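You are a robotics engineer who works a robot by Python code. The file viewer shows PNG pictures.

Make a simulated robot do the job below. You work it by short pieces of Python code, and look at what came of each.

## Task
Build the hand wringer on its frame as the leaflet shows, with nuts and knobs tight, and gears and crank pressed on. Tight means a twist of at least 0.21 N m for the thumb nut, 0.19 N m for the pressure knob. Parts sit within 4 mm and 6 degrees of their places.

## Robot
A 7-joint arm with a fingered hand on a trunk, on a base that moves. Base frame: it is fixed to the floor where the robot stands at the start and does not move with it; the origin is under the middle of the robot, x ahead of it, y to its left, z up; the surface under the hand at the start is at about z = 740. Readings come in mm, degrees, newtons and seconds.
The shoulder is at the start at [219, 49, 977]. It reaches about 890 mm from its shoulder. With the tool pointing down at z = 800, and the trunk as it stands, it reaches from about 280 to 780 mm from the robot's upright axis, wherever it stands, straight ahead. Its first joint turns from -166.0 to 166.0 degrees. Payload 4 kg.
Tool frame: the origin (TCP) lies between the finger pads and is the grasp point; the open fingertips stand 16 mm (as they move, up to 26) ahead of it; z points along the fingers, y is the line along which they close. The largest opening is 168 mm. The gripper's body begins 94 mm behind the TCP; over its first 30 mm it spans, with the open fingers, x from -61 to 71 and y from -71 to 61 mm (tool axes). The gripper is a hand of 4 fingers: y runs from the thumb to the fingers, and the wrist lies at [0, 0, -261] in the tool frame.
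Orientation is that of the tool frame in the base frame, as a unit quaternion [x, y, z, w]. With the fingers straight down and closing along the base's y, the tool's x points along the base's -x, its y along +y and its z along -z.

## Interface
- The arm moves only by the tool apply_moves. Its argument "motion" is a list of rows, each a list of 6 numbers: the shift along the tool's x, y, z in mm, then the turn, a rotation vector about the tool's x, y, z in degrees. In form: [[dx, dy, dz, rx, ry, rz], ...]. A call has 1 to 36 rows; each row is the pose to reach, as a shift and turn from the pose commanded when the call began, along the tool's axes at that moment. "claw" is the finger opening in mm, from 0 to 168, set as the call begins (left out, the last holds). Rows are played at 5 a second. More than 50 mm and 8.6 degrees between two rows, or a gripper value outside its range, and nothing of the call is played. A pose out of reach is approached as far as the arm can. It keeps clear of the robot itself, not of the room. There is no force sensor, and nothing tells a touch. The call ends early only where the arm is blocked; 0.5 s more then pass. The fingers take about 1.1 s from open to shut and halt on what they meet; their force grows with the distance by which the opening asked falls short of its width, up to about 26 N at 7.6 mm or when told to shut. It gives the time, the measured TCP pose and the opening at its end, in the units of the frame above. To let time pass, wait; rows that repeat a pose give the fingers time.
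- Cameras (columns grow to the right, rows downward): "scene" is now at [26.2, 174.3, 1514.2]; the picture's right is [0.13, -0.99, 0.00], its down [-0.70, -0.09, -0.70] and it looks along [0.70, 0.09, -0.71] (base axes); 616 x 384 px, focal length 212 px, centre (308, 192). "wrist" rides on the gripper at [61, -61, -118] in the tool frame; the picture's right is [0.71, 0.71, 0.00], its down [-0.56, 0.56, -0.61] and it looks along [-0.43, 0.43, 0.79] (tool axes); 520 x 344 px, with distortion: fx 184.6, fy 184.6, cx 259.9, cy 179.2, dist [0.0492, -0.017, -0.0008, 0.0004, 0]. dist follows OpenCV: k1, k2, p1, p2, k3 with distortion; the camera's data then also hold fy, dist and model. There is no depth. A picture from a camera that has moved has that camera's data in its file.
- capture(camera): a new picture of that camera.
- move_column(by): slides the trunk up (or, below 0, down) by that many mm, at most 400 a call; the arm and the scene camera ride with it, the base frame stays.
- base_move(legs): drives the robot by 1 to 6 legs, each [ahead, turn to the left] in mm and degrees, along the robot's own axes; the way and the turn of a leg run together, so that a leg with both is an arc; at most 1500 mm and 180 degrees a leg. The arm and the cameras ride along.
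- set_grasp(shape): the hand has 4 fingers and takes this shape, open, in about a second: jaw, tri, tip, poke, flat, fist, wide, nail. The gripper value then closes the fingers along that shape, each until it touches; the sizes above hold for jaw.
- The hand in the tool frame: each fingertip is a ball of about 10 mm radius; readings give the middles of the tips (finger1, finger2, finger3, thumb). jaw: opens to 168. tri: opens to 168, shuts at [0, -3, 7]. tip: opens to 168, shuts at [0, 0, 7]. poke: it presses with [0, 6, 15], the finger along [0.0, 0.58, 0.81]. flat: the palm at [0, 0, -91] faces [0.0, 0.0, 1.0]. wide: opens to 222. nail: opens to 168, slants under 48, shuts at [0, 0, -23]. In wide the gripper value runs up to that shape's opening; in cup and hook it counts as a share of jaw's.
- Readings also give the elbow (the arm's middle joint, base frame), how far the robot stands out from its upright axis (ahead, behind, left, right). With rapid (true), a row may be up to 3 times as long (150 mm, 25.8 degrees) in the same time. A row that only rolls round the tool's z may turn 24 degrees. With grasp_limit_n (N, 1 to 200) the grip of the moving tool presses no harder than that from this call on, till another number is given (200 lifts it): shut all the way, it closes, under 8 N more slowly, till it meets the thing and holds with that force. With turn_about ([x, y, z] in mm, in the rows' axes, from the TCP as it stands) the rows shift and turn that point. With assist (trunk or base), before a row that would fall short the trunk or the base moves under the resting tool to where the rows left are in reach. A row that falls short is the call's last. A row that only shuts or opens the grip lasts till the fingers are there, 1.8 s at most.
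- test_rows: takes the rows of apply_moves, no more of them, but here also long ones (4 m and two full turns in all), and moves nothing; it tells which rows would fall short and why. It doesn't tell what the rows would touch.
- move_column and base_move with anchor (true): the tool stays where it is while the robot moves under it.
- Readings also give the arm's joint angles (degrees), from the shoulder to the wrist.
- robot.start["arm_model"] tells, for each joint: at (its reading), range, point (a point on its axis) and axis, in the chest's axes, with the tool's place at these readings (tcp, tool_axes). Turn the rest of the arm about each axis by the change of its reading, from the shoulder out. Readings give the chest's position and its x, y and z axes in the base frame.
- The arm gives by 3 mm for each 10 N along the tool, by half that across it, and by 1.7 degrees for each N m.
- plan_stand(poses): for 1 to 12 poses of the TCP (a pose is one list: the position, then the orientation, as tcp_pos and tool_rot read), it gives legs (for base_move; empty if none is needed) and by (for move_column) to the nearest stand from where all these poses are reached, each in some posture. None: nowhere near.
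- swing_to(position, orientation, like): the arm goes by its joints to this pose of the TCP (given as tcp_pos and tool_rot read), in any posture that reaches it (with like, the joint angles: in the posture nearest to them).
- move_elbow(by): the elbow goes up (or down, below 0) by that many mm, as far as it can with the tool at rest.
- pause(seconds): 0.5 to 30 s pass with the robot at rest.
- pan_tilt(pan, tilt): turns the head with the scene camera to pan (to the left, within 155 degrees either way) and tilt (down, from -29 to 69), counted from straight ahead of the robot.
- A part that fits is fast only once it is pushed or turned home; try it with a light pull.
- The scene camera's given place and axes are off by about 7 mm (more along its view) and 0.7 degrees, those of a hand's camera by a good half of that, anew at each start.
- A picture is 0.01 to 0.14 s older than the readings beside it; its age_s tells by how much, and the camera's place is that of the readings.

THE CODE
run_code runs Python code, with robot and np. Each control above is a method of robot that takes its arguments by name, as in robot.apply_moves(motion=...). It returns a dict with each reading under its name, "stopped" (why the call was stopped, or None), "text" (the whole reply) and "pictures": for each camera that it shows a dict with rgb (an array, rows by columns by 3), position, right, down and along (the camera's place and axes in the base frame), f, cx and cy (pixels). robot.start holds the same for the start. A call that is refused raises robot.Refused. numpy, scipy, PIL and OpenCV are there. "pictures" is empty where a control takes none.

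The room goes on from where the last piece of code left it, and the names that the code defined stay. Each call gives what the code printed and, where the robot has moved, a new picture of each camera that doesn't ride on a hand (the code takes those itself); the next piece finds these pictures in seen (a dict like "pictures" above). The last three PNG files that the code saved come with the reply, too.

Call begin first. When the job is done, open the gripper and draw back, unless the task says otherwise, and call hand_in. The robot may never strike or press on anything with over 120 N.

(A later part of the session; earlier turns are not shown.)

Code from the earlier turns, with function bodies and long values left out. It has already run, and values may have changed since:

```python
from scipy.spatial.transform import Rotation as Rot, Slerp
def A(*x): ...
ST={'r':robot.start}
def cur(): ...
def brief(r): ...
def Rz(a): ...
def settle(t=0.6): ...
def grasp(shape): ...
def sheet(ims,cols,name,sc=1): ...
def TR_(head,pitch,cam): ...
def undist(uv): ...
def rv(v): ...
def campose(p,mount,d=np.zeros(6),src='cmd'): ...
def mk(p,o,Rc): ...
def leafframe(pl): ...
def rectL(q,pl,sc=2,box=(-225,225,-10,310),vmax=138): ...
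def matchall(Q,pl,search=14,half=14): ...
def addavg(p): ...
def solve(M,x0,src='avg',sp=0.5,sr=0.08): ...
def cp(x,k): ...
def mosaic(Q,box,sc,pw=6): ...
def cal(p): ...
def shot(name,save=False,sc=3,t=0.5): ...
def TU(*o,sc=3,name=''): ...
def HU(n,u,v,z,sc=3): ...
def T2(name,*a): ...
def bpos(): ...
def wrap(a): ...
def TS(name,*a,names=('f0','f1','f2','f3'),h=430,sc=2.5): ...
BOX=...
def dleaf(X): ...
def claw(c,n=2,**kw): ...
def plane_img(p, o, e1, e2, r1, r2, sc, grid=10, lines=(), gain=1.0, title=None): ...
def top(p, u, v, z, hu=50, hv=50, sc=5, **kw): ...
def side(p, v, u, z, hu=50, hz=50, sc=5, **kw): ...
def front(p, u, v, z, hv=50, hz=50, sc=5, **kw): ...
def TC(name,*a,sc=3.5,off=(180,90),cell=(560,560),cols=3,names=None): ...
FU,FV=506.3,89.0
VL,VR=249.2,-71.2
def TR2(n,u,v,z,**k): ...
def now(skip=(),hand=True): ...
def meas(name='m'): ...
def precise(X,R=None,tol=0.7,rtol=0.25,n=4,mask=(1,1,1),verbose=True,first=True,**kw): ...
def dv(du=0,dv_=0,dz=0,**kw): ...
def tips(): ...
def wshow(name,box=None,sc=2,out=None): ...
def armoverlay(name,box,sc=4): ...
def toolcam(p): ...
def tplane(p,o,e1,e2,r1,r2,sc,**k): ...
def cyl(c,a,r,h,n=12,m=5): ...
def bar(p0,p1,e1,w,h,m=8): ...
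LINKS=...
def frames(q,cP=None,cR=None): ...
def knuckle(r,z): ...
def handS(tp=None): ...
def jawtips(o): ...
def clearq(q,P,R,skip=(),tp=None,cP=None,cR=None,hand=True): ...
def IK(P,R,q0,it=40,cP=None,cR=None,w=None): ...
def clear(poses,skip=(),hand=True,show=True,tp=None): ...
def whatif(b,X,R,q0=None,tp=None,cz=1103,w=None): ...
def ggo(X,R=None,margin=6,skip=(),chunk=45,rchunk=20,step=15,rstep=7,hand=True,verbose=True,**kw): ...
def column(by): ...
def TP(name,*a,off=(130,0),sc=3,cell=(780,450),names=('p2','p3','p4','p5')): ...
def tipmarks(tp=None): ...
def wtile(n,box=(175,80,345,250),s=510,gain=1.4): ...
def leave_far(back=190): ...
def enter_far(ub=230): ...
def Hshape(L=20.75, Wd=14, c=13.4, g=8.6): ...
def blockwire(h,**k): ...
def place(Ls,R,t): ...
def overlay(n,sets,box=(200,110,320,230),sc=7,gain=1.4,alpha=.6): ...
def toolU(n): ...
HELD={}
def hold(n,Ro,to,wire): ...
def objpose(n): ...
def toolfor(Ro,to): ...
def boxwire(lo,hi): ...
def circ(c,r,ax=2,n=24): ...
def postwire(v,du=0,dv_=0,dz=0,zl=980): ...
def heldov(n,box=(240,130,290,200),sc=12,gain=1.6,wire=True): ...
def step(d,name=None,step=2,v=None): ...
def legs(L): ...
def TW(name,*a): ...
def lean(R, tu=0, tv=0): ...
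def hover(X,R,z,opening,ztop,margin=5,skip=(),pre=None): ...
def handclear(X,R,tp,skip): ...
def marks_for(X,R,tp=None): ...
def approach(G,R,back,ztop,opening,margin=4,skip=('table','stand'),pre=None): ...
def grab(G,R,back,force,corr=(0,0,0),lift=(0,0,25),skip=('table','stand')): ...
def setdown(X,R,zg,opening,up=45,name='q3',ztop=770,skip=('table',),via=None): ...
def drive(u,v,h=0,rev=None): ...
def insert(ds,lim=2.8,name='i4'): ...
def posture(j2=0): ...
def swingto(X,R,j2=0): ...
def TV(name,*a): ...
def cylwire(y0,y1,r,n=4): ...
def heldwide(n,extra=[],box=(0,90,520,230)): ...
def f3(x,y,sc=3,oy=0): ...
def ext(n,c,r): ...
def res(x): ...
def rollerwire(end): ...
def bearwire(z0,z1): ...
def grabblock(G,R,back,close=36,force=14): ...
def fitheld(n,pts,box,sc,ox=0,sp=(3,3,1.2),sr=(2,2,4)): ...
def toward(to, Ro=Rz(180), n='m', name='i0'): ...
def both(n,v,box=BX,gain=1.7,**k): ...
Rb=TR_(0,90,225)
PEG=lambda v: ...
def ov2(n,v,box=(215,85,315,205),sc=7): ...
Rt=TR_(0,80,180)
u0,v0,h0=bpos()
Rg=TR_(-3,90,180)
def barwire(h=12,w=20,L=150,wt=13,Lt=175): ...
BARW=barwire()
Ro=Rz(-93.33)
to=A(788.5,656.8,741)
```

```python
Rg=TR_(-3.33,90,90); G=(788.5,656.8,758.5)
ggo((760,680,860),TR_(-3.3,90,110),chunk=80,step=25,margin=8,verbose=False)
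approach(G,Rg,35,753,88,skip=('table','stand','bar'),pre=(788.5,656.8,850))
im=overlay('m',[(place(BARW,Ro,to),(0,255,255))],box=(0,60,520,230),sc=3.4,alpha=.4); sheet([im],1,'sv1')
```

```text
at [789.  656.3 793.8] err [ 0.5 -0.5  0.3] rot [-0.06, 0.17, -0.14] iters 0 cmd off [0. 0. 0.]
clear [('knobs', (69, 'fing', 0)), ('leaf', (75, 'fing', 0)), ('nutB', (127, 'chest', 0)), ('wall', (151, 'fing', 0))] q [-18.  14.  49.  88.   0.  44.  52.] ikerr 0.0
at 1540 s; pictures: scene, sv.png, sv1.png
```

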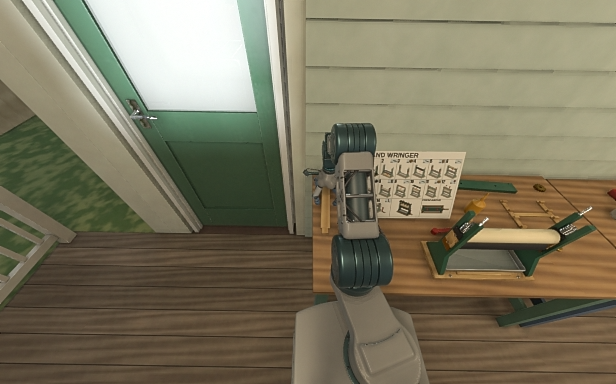

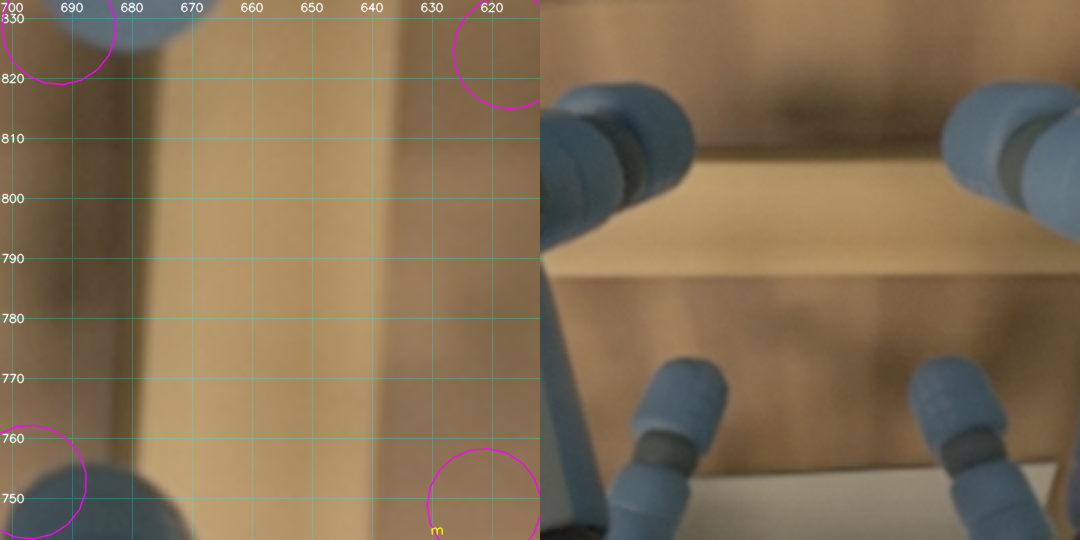

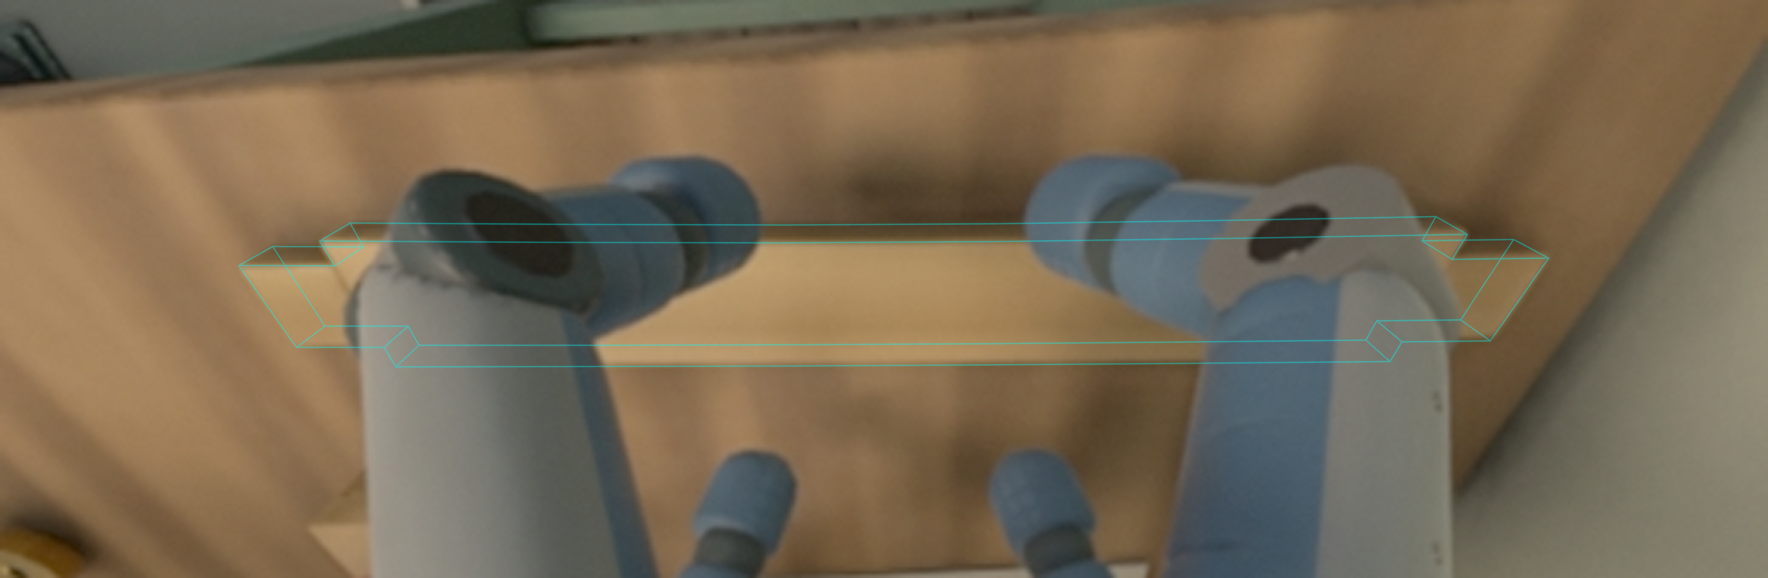

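```python
G=(788.5,657.3,758.5)
dv(0,0,-30,step=7,quiet=True); precise(G,Rg,first=False,n=3,tol=0.6); shot('q0',t=0); print(tips())
r=claw(0,n=5,grasp_limit_n=14); print(r['grip_width'],r['fingertips']); meas('q1'); print(tips())
dv(0,0,25,step=5,quiet=True); meas('q2'); print(ST['r']['grip_width'],ST['r']['fingertips'])
hold('q1',Ro,(788.5,657.1,740.5),BARW)
sheet([heldwide(n,box=(0,110,520,220)) for n in('q0','q1','q2')],1,'sv')
```

```text
at [787.8 656.7 758.5] err [-0.7 -0.6 -0. ] rot [0.06, -0.29, 0.35] iters 2 cmd off [-1.3 -1.  -0.3]
[[827.6 691.8 750. ]
 [823.9 616.6 750.2]
 [748.3 620.6 750.9]
 [751.8 696.4 750.4]]
59.1 [[37.2, -0.1, 5.9], [-0.3, 38.1, 6.2], [-37.1, -0.3, 6.8], [0.3, -37.4, 5.9]]
[[815.4 681.2 751.4]
 [813.  627.7 751.1]
 [760.  631.6 750.3]
 [763.  684.2 751.2]]
59.1 [[37.2, -0.1, 5.9], [-0.3, 38.1, 6.2], [-37.1, -0.3, 6.8], [0.3, -37.4, 5.9]]
q0 obj [788.5 657.1 740.8] [0.03, -0.01, -93.33]
q1 obj [788.5 657.1 740.5] [-0.0, 0.0, -93.33]
q2 obj [788.1 657.  764.9] [0.06, 0.02, -93.36]
at 1548 s; pictures: scene, sv.png
```

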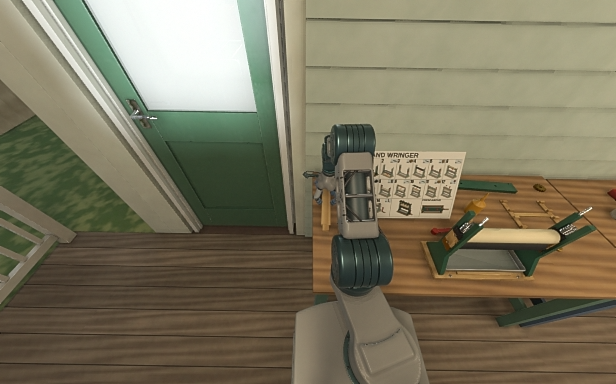

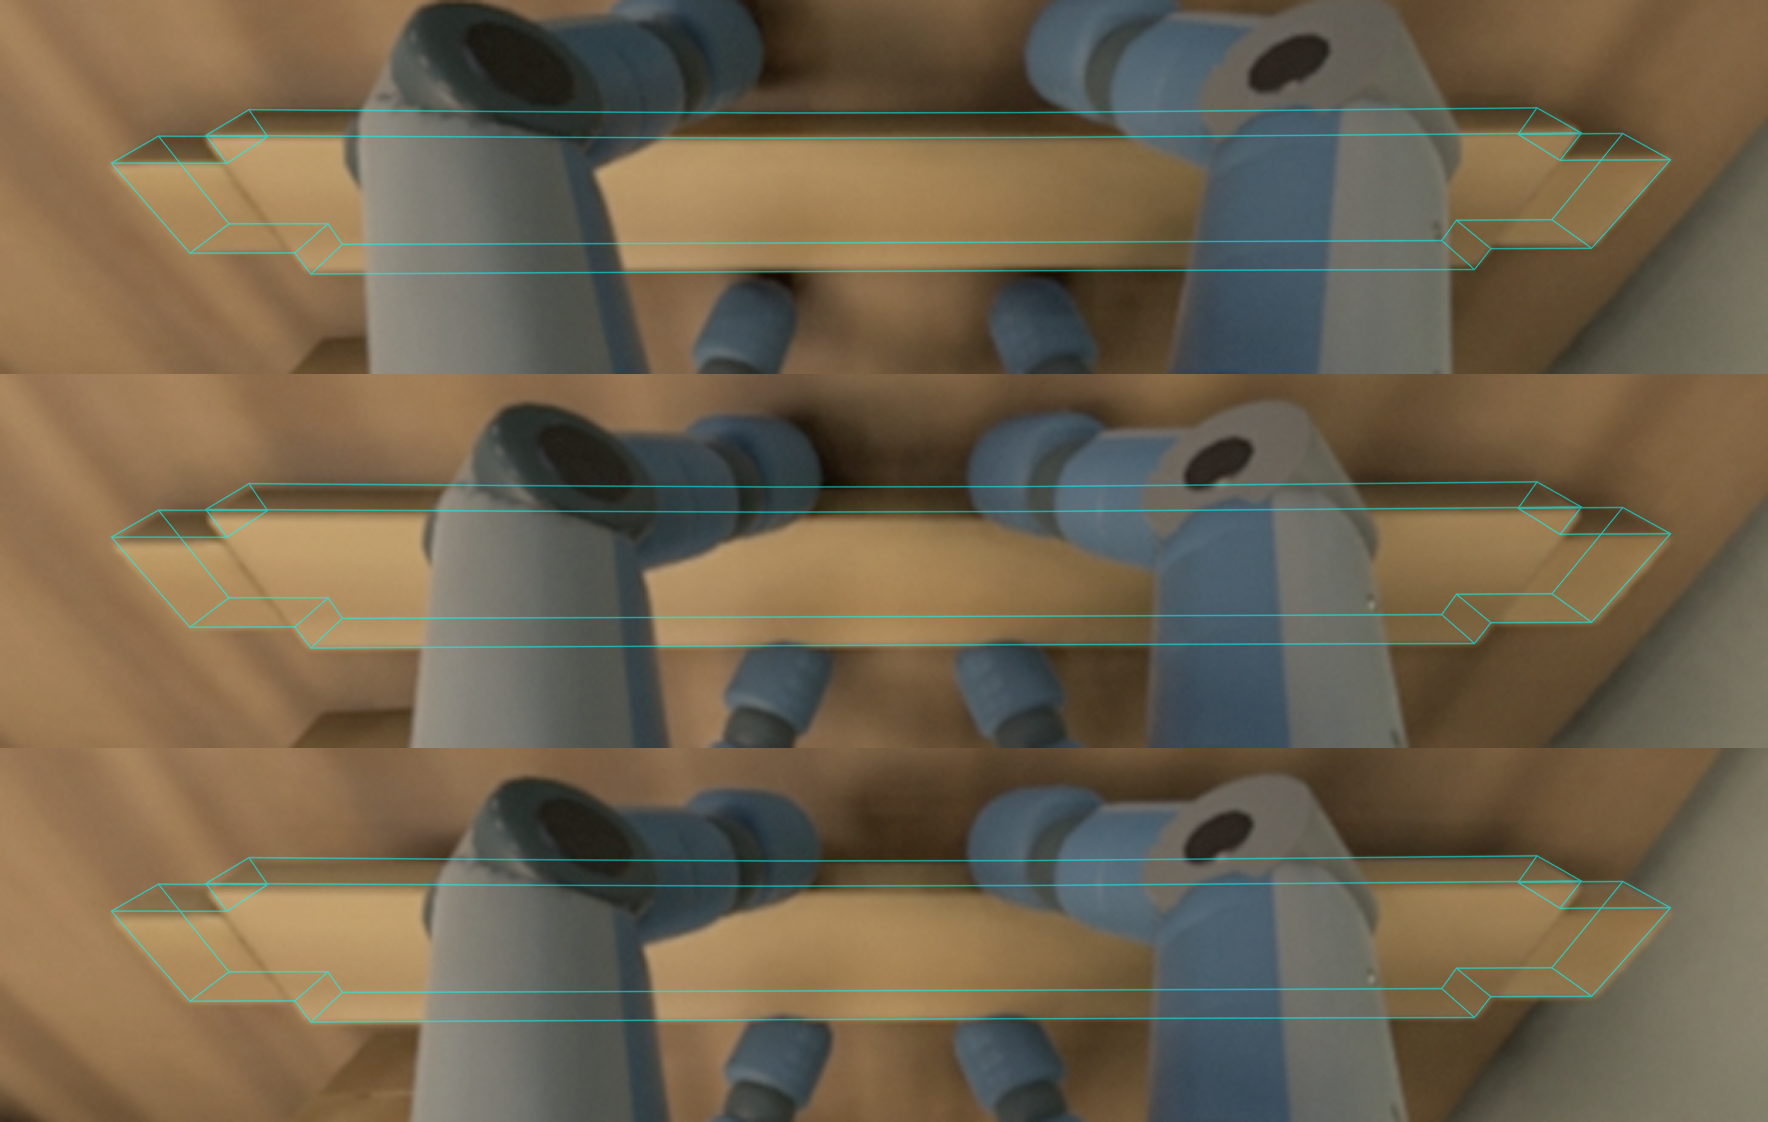

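```python
for k in range(2):
    dv(0,0,25,step=25,quiet=True); dv(0,0,-25,step=25,quiet=True)
dv(30,0,0,step=30,quiet=True); dv(-30,0,0,step=30,quiet=True)
settle(5); meas('q3'); print(ST['r']['grip_width'],ST['r']['fingertips'])
sheet([heldwide(n,box=(0,110,520,220)) for n in('q2','q3')],1,'sv')
```

```text
58.7 [[37.2, -0.1, 5.9], [-0.3, 38.1, 6.2], [-37.1, 0.4, 6.0], [0.0, -37.7, 5.9]]
q2 obj [788.1 657.  764.9] [0.06, 0.02, -93.36]
q3 obj [787.3 654.8 765. ] [0.03, 0.03, -93.34]
at 1558 s; pictures: scene, sv.png
```

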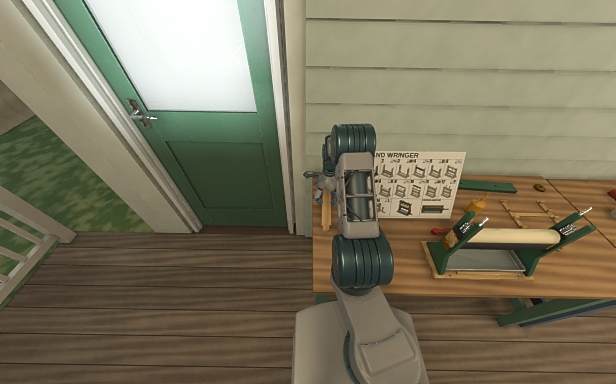

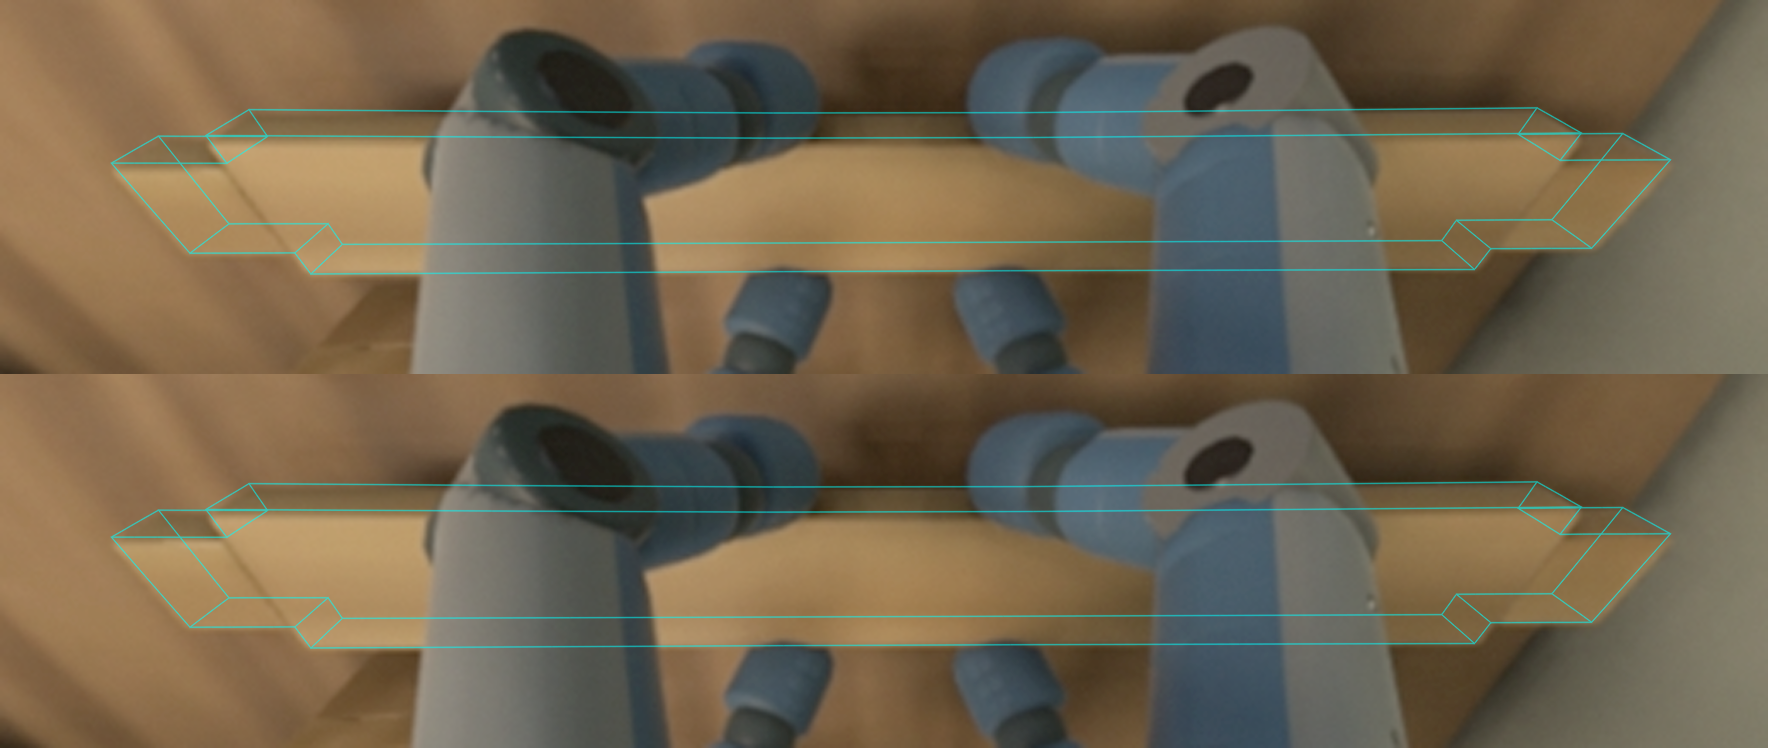

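```python
_handS=handS if 'HS0' not in globals() else HS0
HS0=_handS
def heldpts():
    pts=[]
    for L in HELD['wire']:
        L=np.asarray(L,float)
        for a,b in zip(L[:-1],L[1:]): pts+=list(np.linspace(a,b,max(2,int(np.linalg.norm(b-a)/12)+1)))
    return np.array(pts)@HELD['R'].T+HELD['t']
def handS(tp=None):
    S=HS0(tp)
    if HELD and HELD.get('chk',True): S=S+[(p,0.,'held') for p in heldpts()]
    return S
def selfclear():
    q=A(ST['r']['joint angles']); F=frames(q,None,None); P,R=cur(); H=heldpts()@R.T+P
    return sorted([(round(np.linalg.norm((pts@F[i][0].T+F[i][1])[:,None]-H[None],axis=-1).min()),n) for i,n,pts in LINKS])[:3]
BOX.pop('bar')
ggo((780,665,900),Rg,chunk=70,step=20,margin=8)
ggo((730,680,1070),Rg,chunk=70,step=20,margin=8); print(selfclear())
ggo((700,660,1085),TR_(0,86,180),chunk=70,step=20,rstep=5,margin=8); print(selfclear())
u0,v0,h0=bpos()
ggo((u0+450,v0,1130),TR_(0,80,180),chunk=70,step=20,margin=8); print(selfclear())
meas('q3'); sheet([heldwide('q3',box=(0,110,520,220))],1,'sv'); brief(ST['r'])
```

```text
clear [('wall', (52, 'held', 0)), ('leaf', (80, 'fing', 0)), ('knobs', (84, 'held', 0)), ('table', (102, 'chest', 0))] q [-18.  13.  34.  90.   0.  56.  53.] ikerr 0.0
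clear [('wall', (100, 'held', 0)), ('table', (103, 'chest', 0)), ('nutB', (127, 'chest', 0)), ('leaf', (137, 'held', 0))] q [-22.  16.  15.  84.   1.  82.  54.] ikerr 0.1
[(155, 'link1'), (157, 'shoulder'), (162, 'upper')]
clear [('table', (103, 'chest', 0)), ('nutB', (128, 'chest', 0)), ('leaf', (143, 'held', 0)), ('base', (181, 'chest', 0))] q [ -9.  -0.   2.  97.   2.  77. -37.] ikerr 0.0
[(226, 'fore'), (233, 'j6'), (252, 'shoulder')]
clear [('table', (103, 'chest', 0)), ('nutB', (127, 'chest', 0)), ('upL', (168, 'held', 0)), ('studL', (176, 'held', 0))] q [ -0.   1. -30. 118.   0.  82. -46.] ikerr 0.0
[(146, 'shoulder'), (163, 'upper'), (168, 'link1')]
q3 obj [ 586.8  575.8 1111.5] [-0.5, -9.81, -0.18]
t 1574.6 tcp [ 427.7  698.5 1128.6] err [ 0.7 -1.9 -1.4] rot err 0.4 grip 58.8 J [-0.3, 1.0, -30.4, 117.9, 0.7, 82.6, -46.3]
at 1575 s; pictures: scene, sv.png
```

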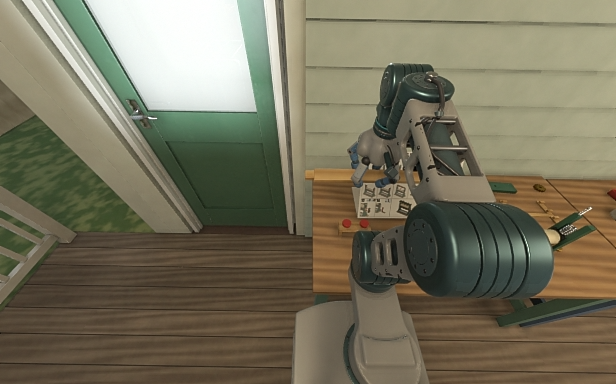

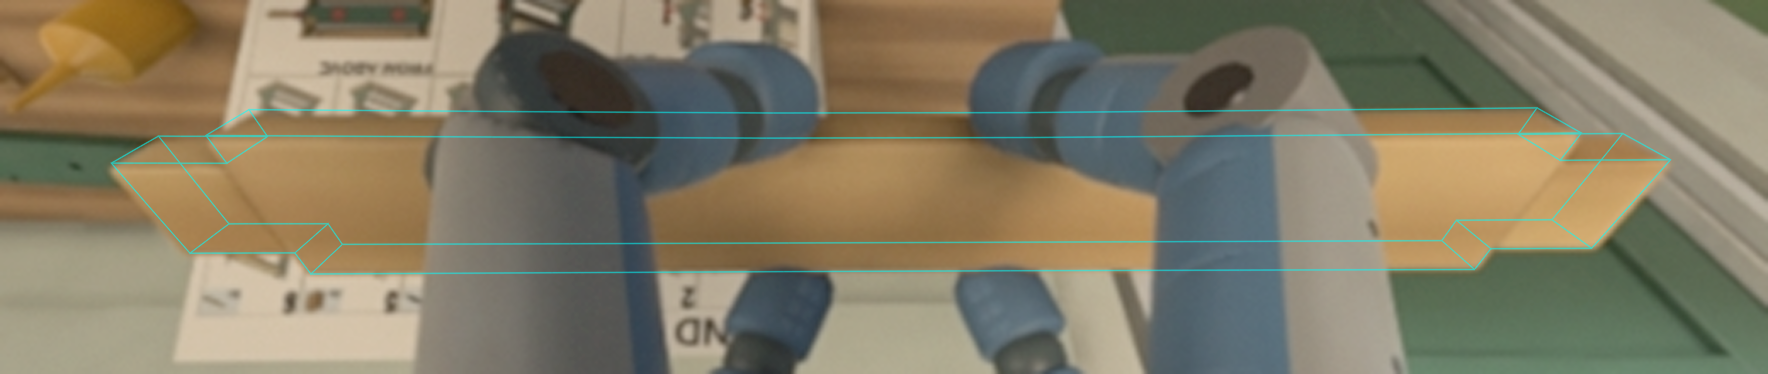

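```python
legs([[-104,0]])
drive(30,110,0,rev=False)
meas('q3'); sheet([heldwide('q3',extra=[(postwire(VL)+postwire(VR),(255,0,255))],box=(0,60,520,220))],1,'sv'); now()
```

```text
base [-9.6, 591.5, 14.1] -> [-110.8, 564.2, 14.1] None stands out [513.0, 255.0, 267.0, 267.0]
t 1577.2 tcp [ 329.9  673.6 1131.3] err [0.2 0.5 0.7] rot err 0.0 grip 58.8 J [0.0, 0.9, -30.1, 117.4, 0.5, 82.9, -46.3] 
stand [ 29.1 574.3   0.1]
t 1592.7 tcp [ 442.8  220.1 1131.3] err [ 0.6 -0.3  0.4] rot err 0.0 grip 58.8 J [-0.3, 1.0, -30.2, 117.5, 0.7, 82.9, -46.4] 
stand [ 24.6 112.9  -0.3]
q3 obj [ 485.2  108.  1113.8] [-0.5, -9.74, -0.56]
clear [('studL', (47, 'held', 0)), ('studR', (60, 'held', 0)), ('upL', (82, 'held', 0)), ('upR', (85, 'held', 0))] q [ -0.   1. -30. 117.   1.  83. -47.] ikerr 0.0
at 1593 s; pictures: scene, sv.png
```

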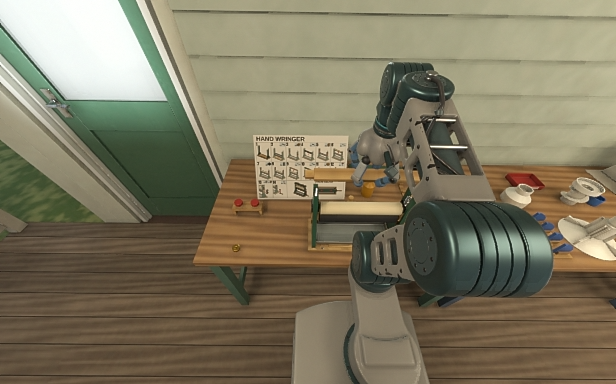

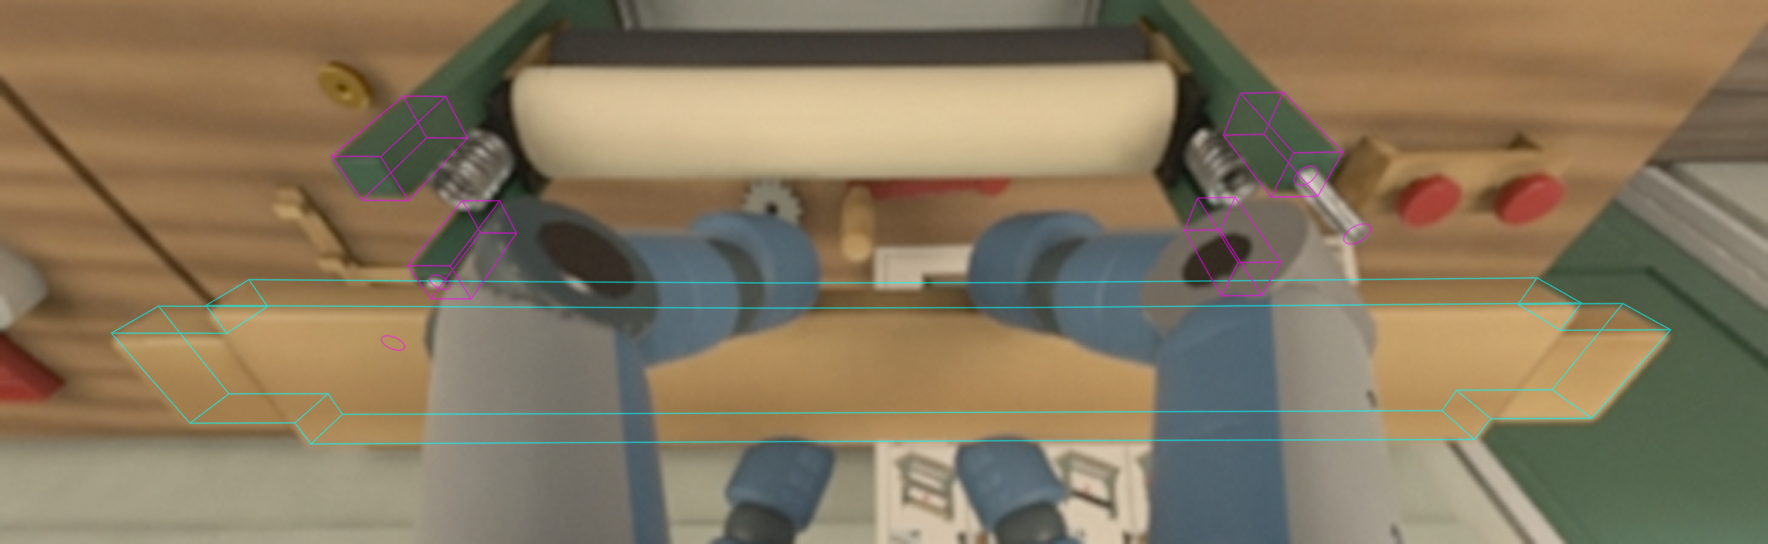

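```python
I3=np.eye(3)
X,R=toolfor(I3,(FU,FV,1074))
ggo(X+A(0,0,14),lean(R,-5,0),chunk=60,step=15,margin=6)
ggo(X,R,margin=4); precise(X,R,first=False)
def ends(n,sc=7,extra=None,boxes=((20,105,140,205),(380,105,500,205))):
    Ro,to=objpose(n); print(n,'obj',to,np.degrees(Rot.from_matrix(Ro).as_rotvec()).round(2).tolist())
    return [overlay(n,[(place(HELD['wire'],Ro,to),(0,255,255)),(postwire(VL)+postwire(VR)+(extra or []),(255,0,255))],box=b,sc=sc,gain=1.3,alpha=.45) for b in boxes]
sheet(ends('m'),2,'sv')
```

```text
clear [('studL', (22, 'held', 0)), ('studR', (25, 'held', 0)), ('upL', (57, 'held', 0)), ('upR', (58, 'held', 0))] q [  4.   0. -21. 115.  -2.  80. -47.] ikerr 0.0
clear [('studL', (11, 'held', 0)), ('studR', (12, 'held', 0)), ('upL', (45, 'held', 0)), ('upR', (47, 'held', 0))] q [  3.  -0. -16. 113.  -0.  82. -48.] ikerr 0.1
at [ 507.2   88.5 1092.2] err [0.5 0.2 0.6] rot [0.26, -0.11, -0.04] iters 3 cmd off [ 0.4 -0.5  0.3]
m obj [ 506.9   89.2 1074.6] [0.23, -0.17, -0.04]
at 1599 s; pictures: scene, sv.png
```

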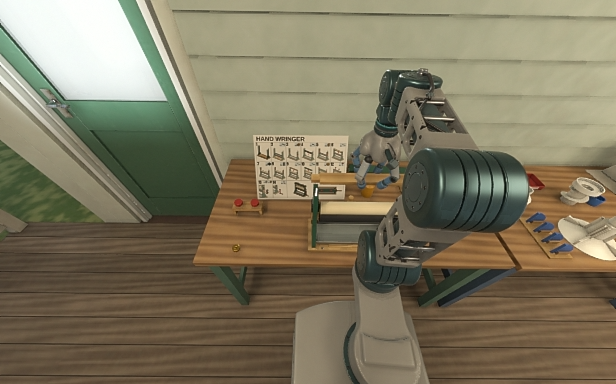

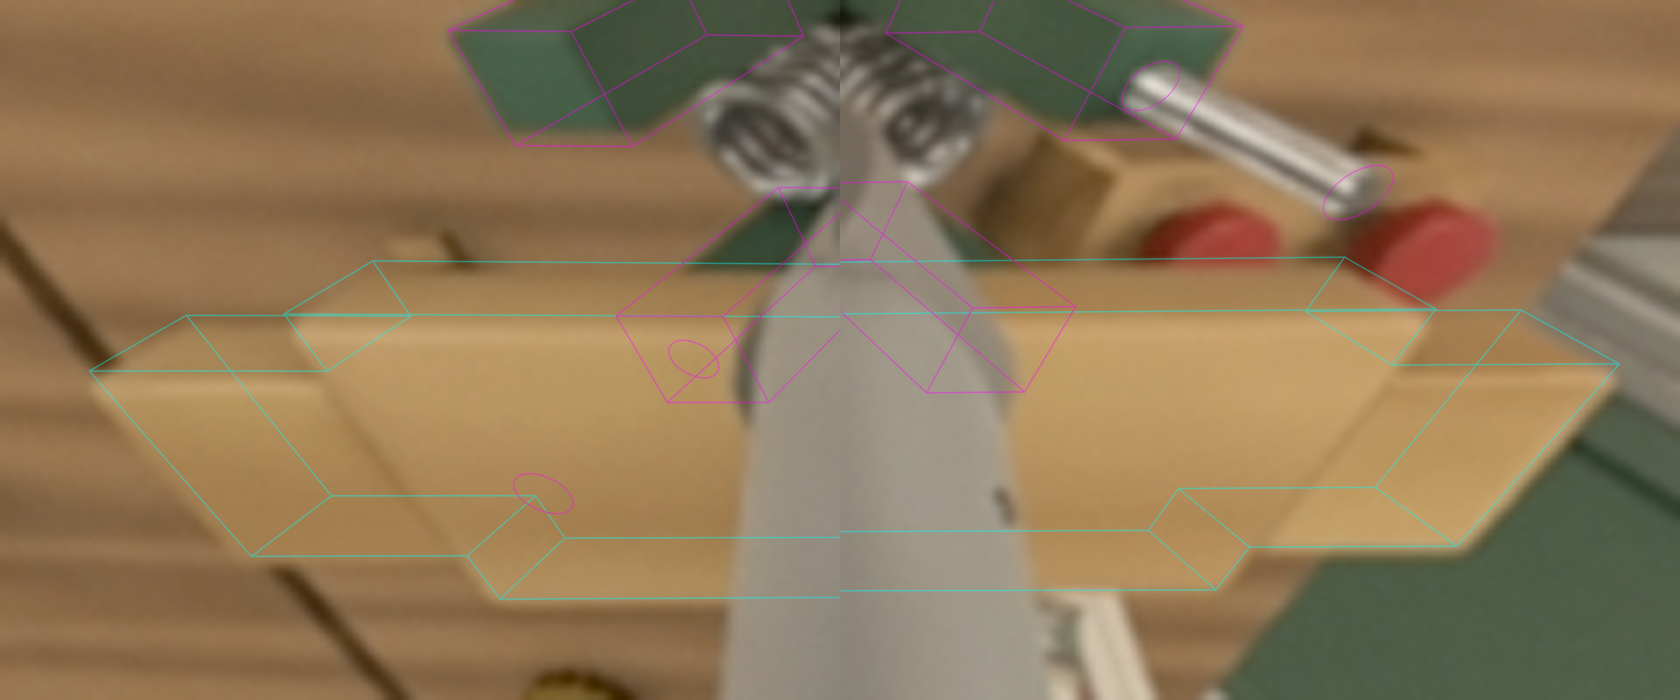

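```python
HELD['t']=HELD['t']+HELD['R']@A(0.6,0,0)
X,R=toolfor(I3,(FU,FV,1034))
step((-1,0,-12),'i0',step=4); step((0,0,-14),'i0',step=4); 
toward((FU,FV,1036),I3,'i0','i0'); print(objpose('i0')[1])
toward((FU,FV,1031.5),I3,'i0','i1')
sheet(ends('i1'),2,'sv')
```

```text
meas [ 506.1   88.3 1081.2] meas-cmd [-0.   0.5  1.3] obj [ 506.3   89.1 1063.5] grip 58.7
meas [ 505.2   89.2 1065.4] meas-cmd [-0.9  1.3 -0.6] obj [ 505.4   89.9 1047.7] grip 58.5
[ 507.1   87.6 1037.2]
i1 obj [ 506.    89.6 1031.1] [0.31, -0.11, 0.02]
at 1606 s; pictures: scene, sv.png
```

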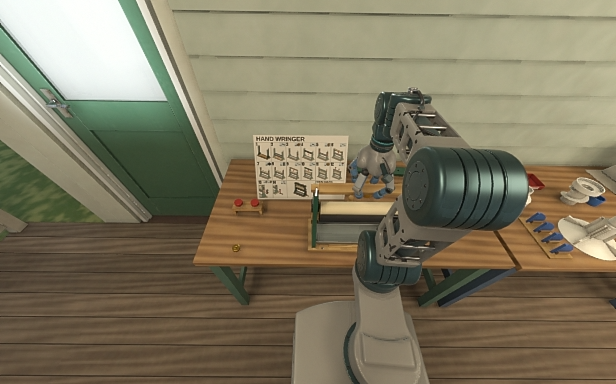

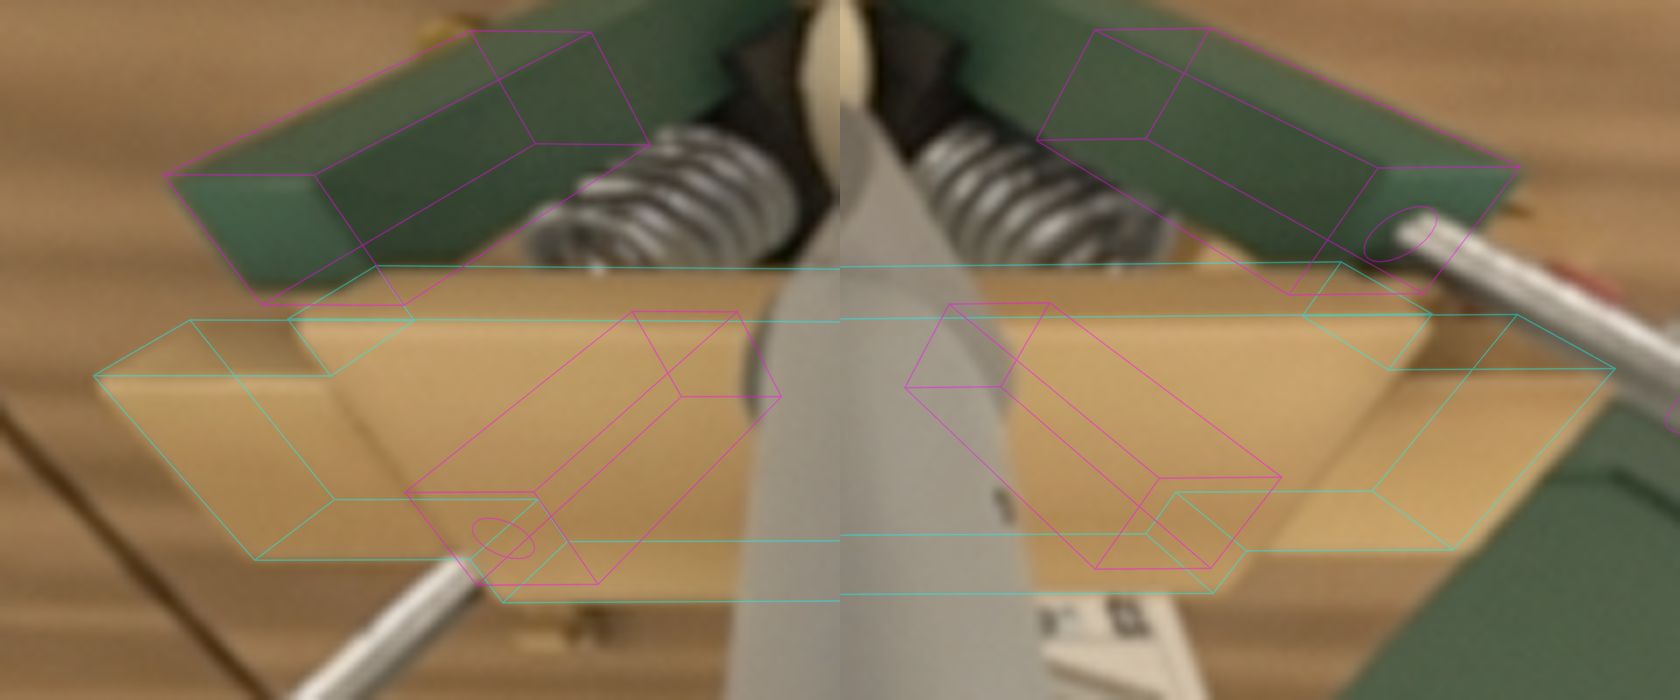

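```python
step((0,-.5,-3),'i2')
ok=insert([-3,-3,-4,-6,-8,-8],lim=2.8,name='i2')
print(ok,ST['r']['fingertips'])
sheet(ends('i2'),2,'sv')
```

```text
meas [ 505.8   88.2 1045.5] meas-cmd [-0.3  0.3 -0. ] obj [ 506.    89.  1027.8] grip 58.1
meas [ 506.3   86.9 1042.7] meas-cmd [ 0.1 -0.9  0.1] obj [ 506.5   87.7 1025. ] grip 58.2
meas [ 506.3   87.5 1039.8] meas-cmd [ 0.1 -0.4  0.3] obj [ 506.5   88.3 1022.2] grip 58.6
meas [ 506.3   87.5 1035.3] meas-cmd [ 0.1 -0.3 -0.3] obj [ 506.5   88.3 1017.6] grip 59.1
meas [ 506.4   87.7 1029.9] meas-cmd [ 0.2 -0.1  0.4] obj [ 506.6   88.5 1012.3] grip 59.3
meas [ 507.    88.2 1022. ] meas-cmd [0.9 0.4 0.4] obj [ 507.2   89.  1004.3] grip 59.3
meas [ 506.9   88.7 1013.8] meas-cmd [0.8 0.9 0.2] obj [507.1  89.5 996.1] grip 59.3
True [[36.9, -0.6, 5.6], [0.5, 37.8, 6.4], [-37.1, 0.4, 6.0], [-0.1, -36.9, 5.4]]
i2 obj [507.1  89.5 996.1] [0.34, -0.1, 0.16]
at 1617 s; pictures: scene, sv.png
```

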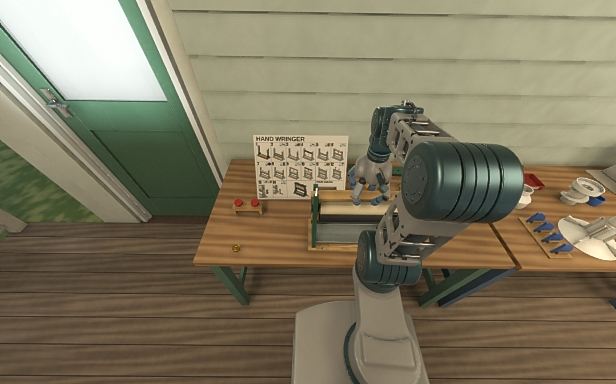

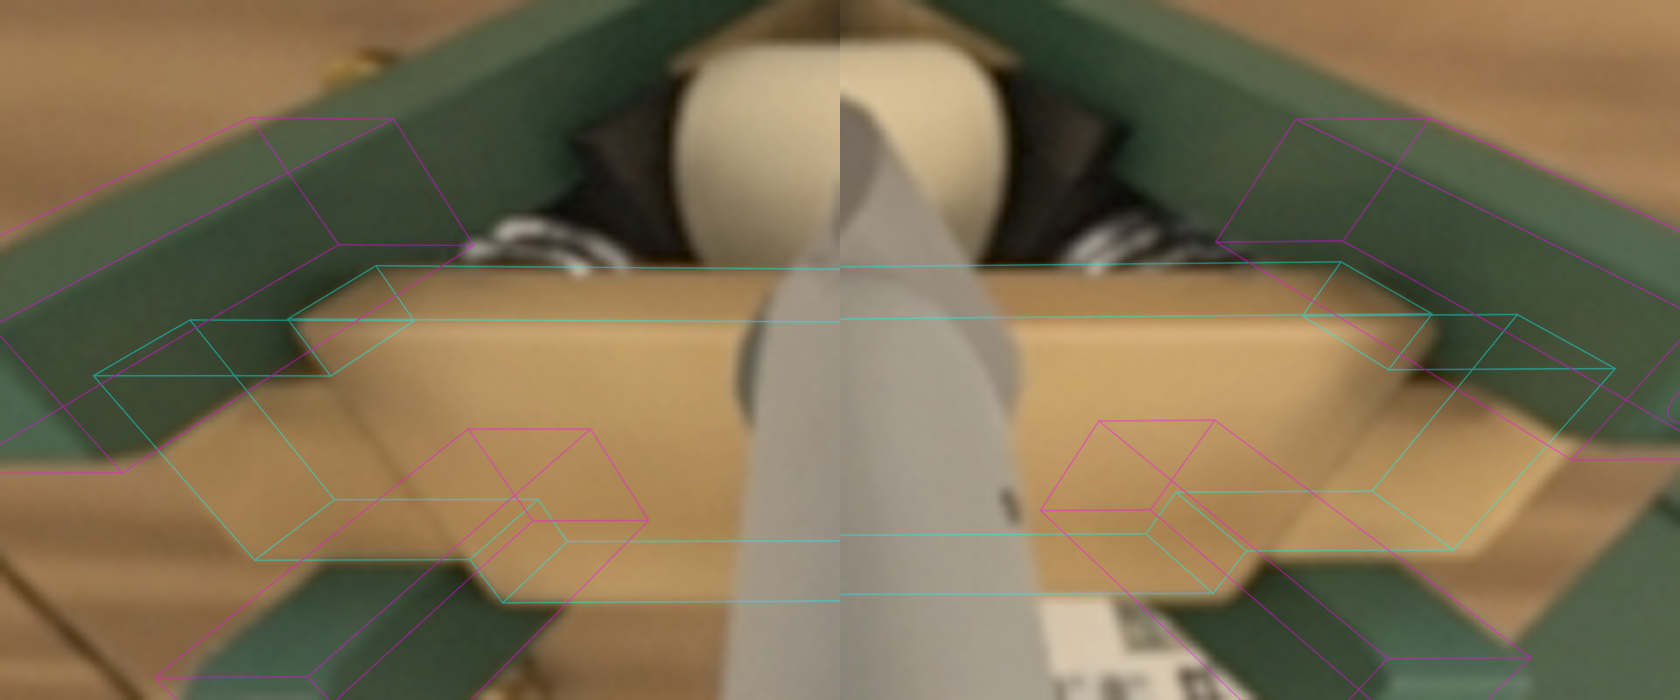

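```python
step((-.6,0,-2.5),'i3'); step((0,0,-2.5),'i4')
print(ST['r']['fingertips'])
sheet(ends('i3')+ends('i4'),2,'sv')
```

```text
meas [ 506.    88.7 1010.8] meas-cmd [ 0.5  0.9 -0.2] obj [506.2  89.5 993.2] grip 58.8
meas [ 506.1   88.7 1010.6] meas-cmd [0.5 0.8 2. ] obj [506.3  89.5 992.9] grip 58.8
[[36.4, 0.1, 6.2], [0.5, 37.8, 6.4], [-37.1, 0.4, 6.0], [-0.1, -36.9, 5.4]]
i3 obj [506.2  89.5 993.2] [0.27, -0.11, 0.08]
i4 obj [506.3  89.5 992.9] [0.27, -0.14, 0.0]
at 1620 s; pictures: scene, sv.png
```

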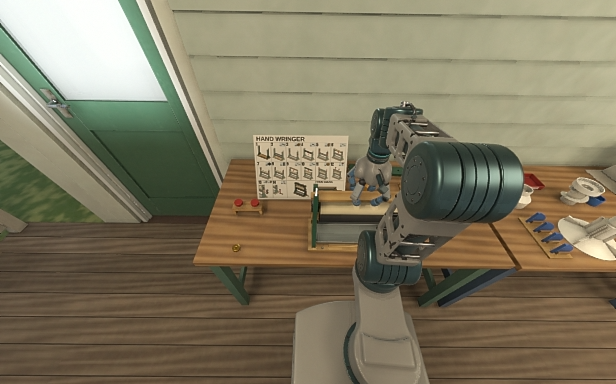

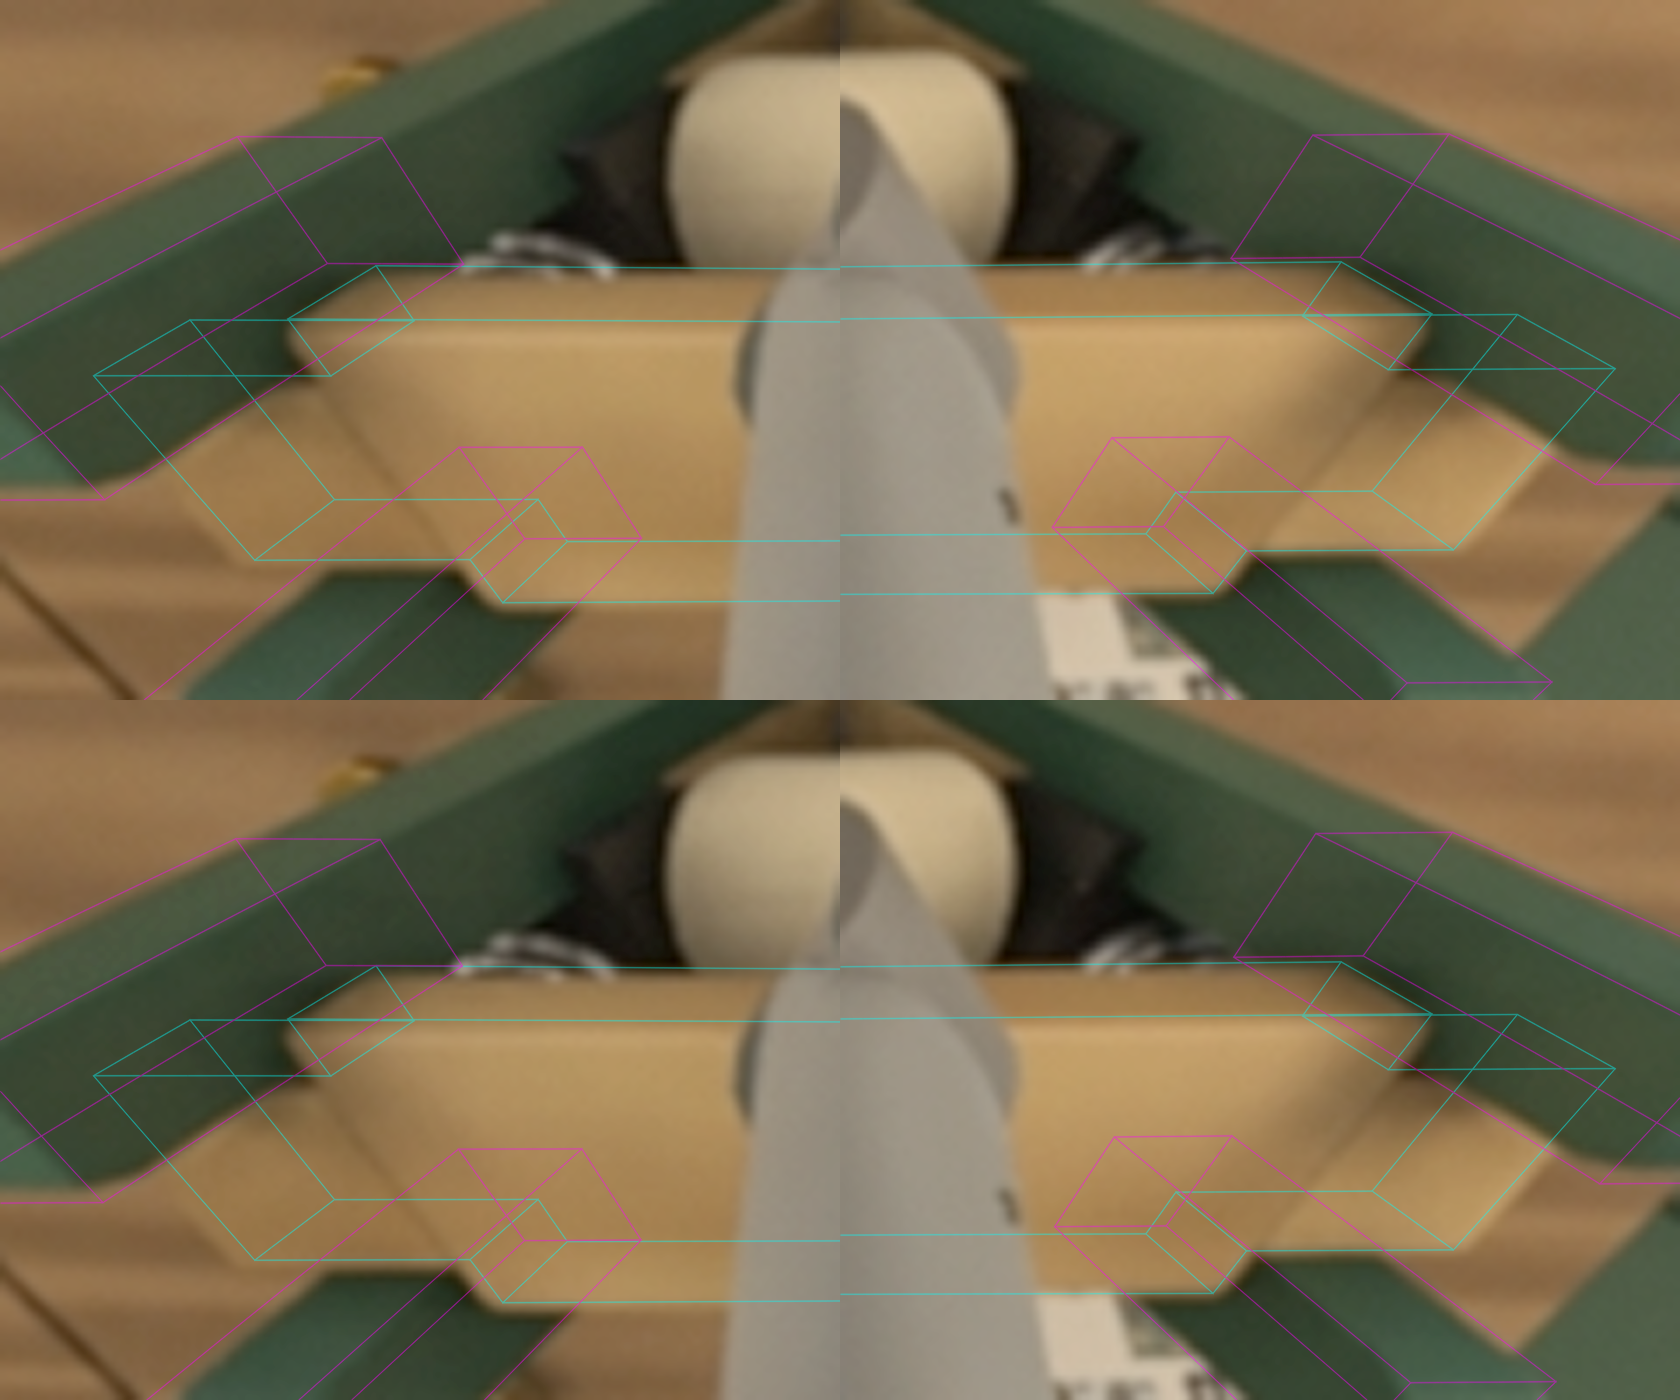

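```python
step((0,0,1),'i4')
claw(68,n=3); claw(85,n=3); HELD.clear(); dv(0,0,60,step=12,quiet=True); shot('j0')
BOX['barF']=((486,-87,991),(527,265,1006))
im=overlay('j0',[(place(BARW,I3,A(FU,FV,993)),(0,255,255)),(postwire(VL)+postwire(VR),(255,0,255))],box=(0,70,520,200),sc=3.4,alpha=.4); sheet([im],1,'sv1')
ggo((500,120,1120),TR_(0,80,180),chunk=80,step=25,verbose=False)
ggo((500,400,1110),TR_(0,80,150),chunk=80,step=25,verbose=False)
ggo((506,410,1000),lean(TR_(0,90,90),0,12),chunk=80,step=25,margin=10)
shot('a1')
sheet([side('a1',VL+8,FU,985,70,70,5,gain=1.6),wtile('a1',box=(170,120,350,300),s=700)],2,'sv')
```

```text
meas [ 506.    88.7 1010.7] meas-cmd [0.5 0.9 1.1] obj [506.2  89.5 993. ] grip 58.8
clear [('barF', (98, 'tip', 0)), ('upL', (102, 'tip', 0)), ('studL', (105, 'fing', 0)), ('sprL', (105, 'tip', 0))] q [-48.   5.  18.  96.  31.  72.  59.] ikerr 0.0
at 1636 s; pictures: scene, sv1.png, sv.png
```

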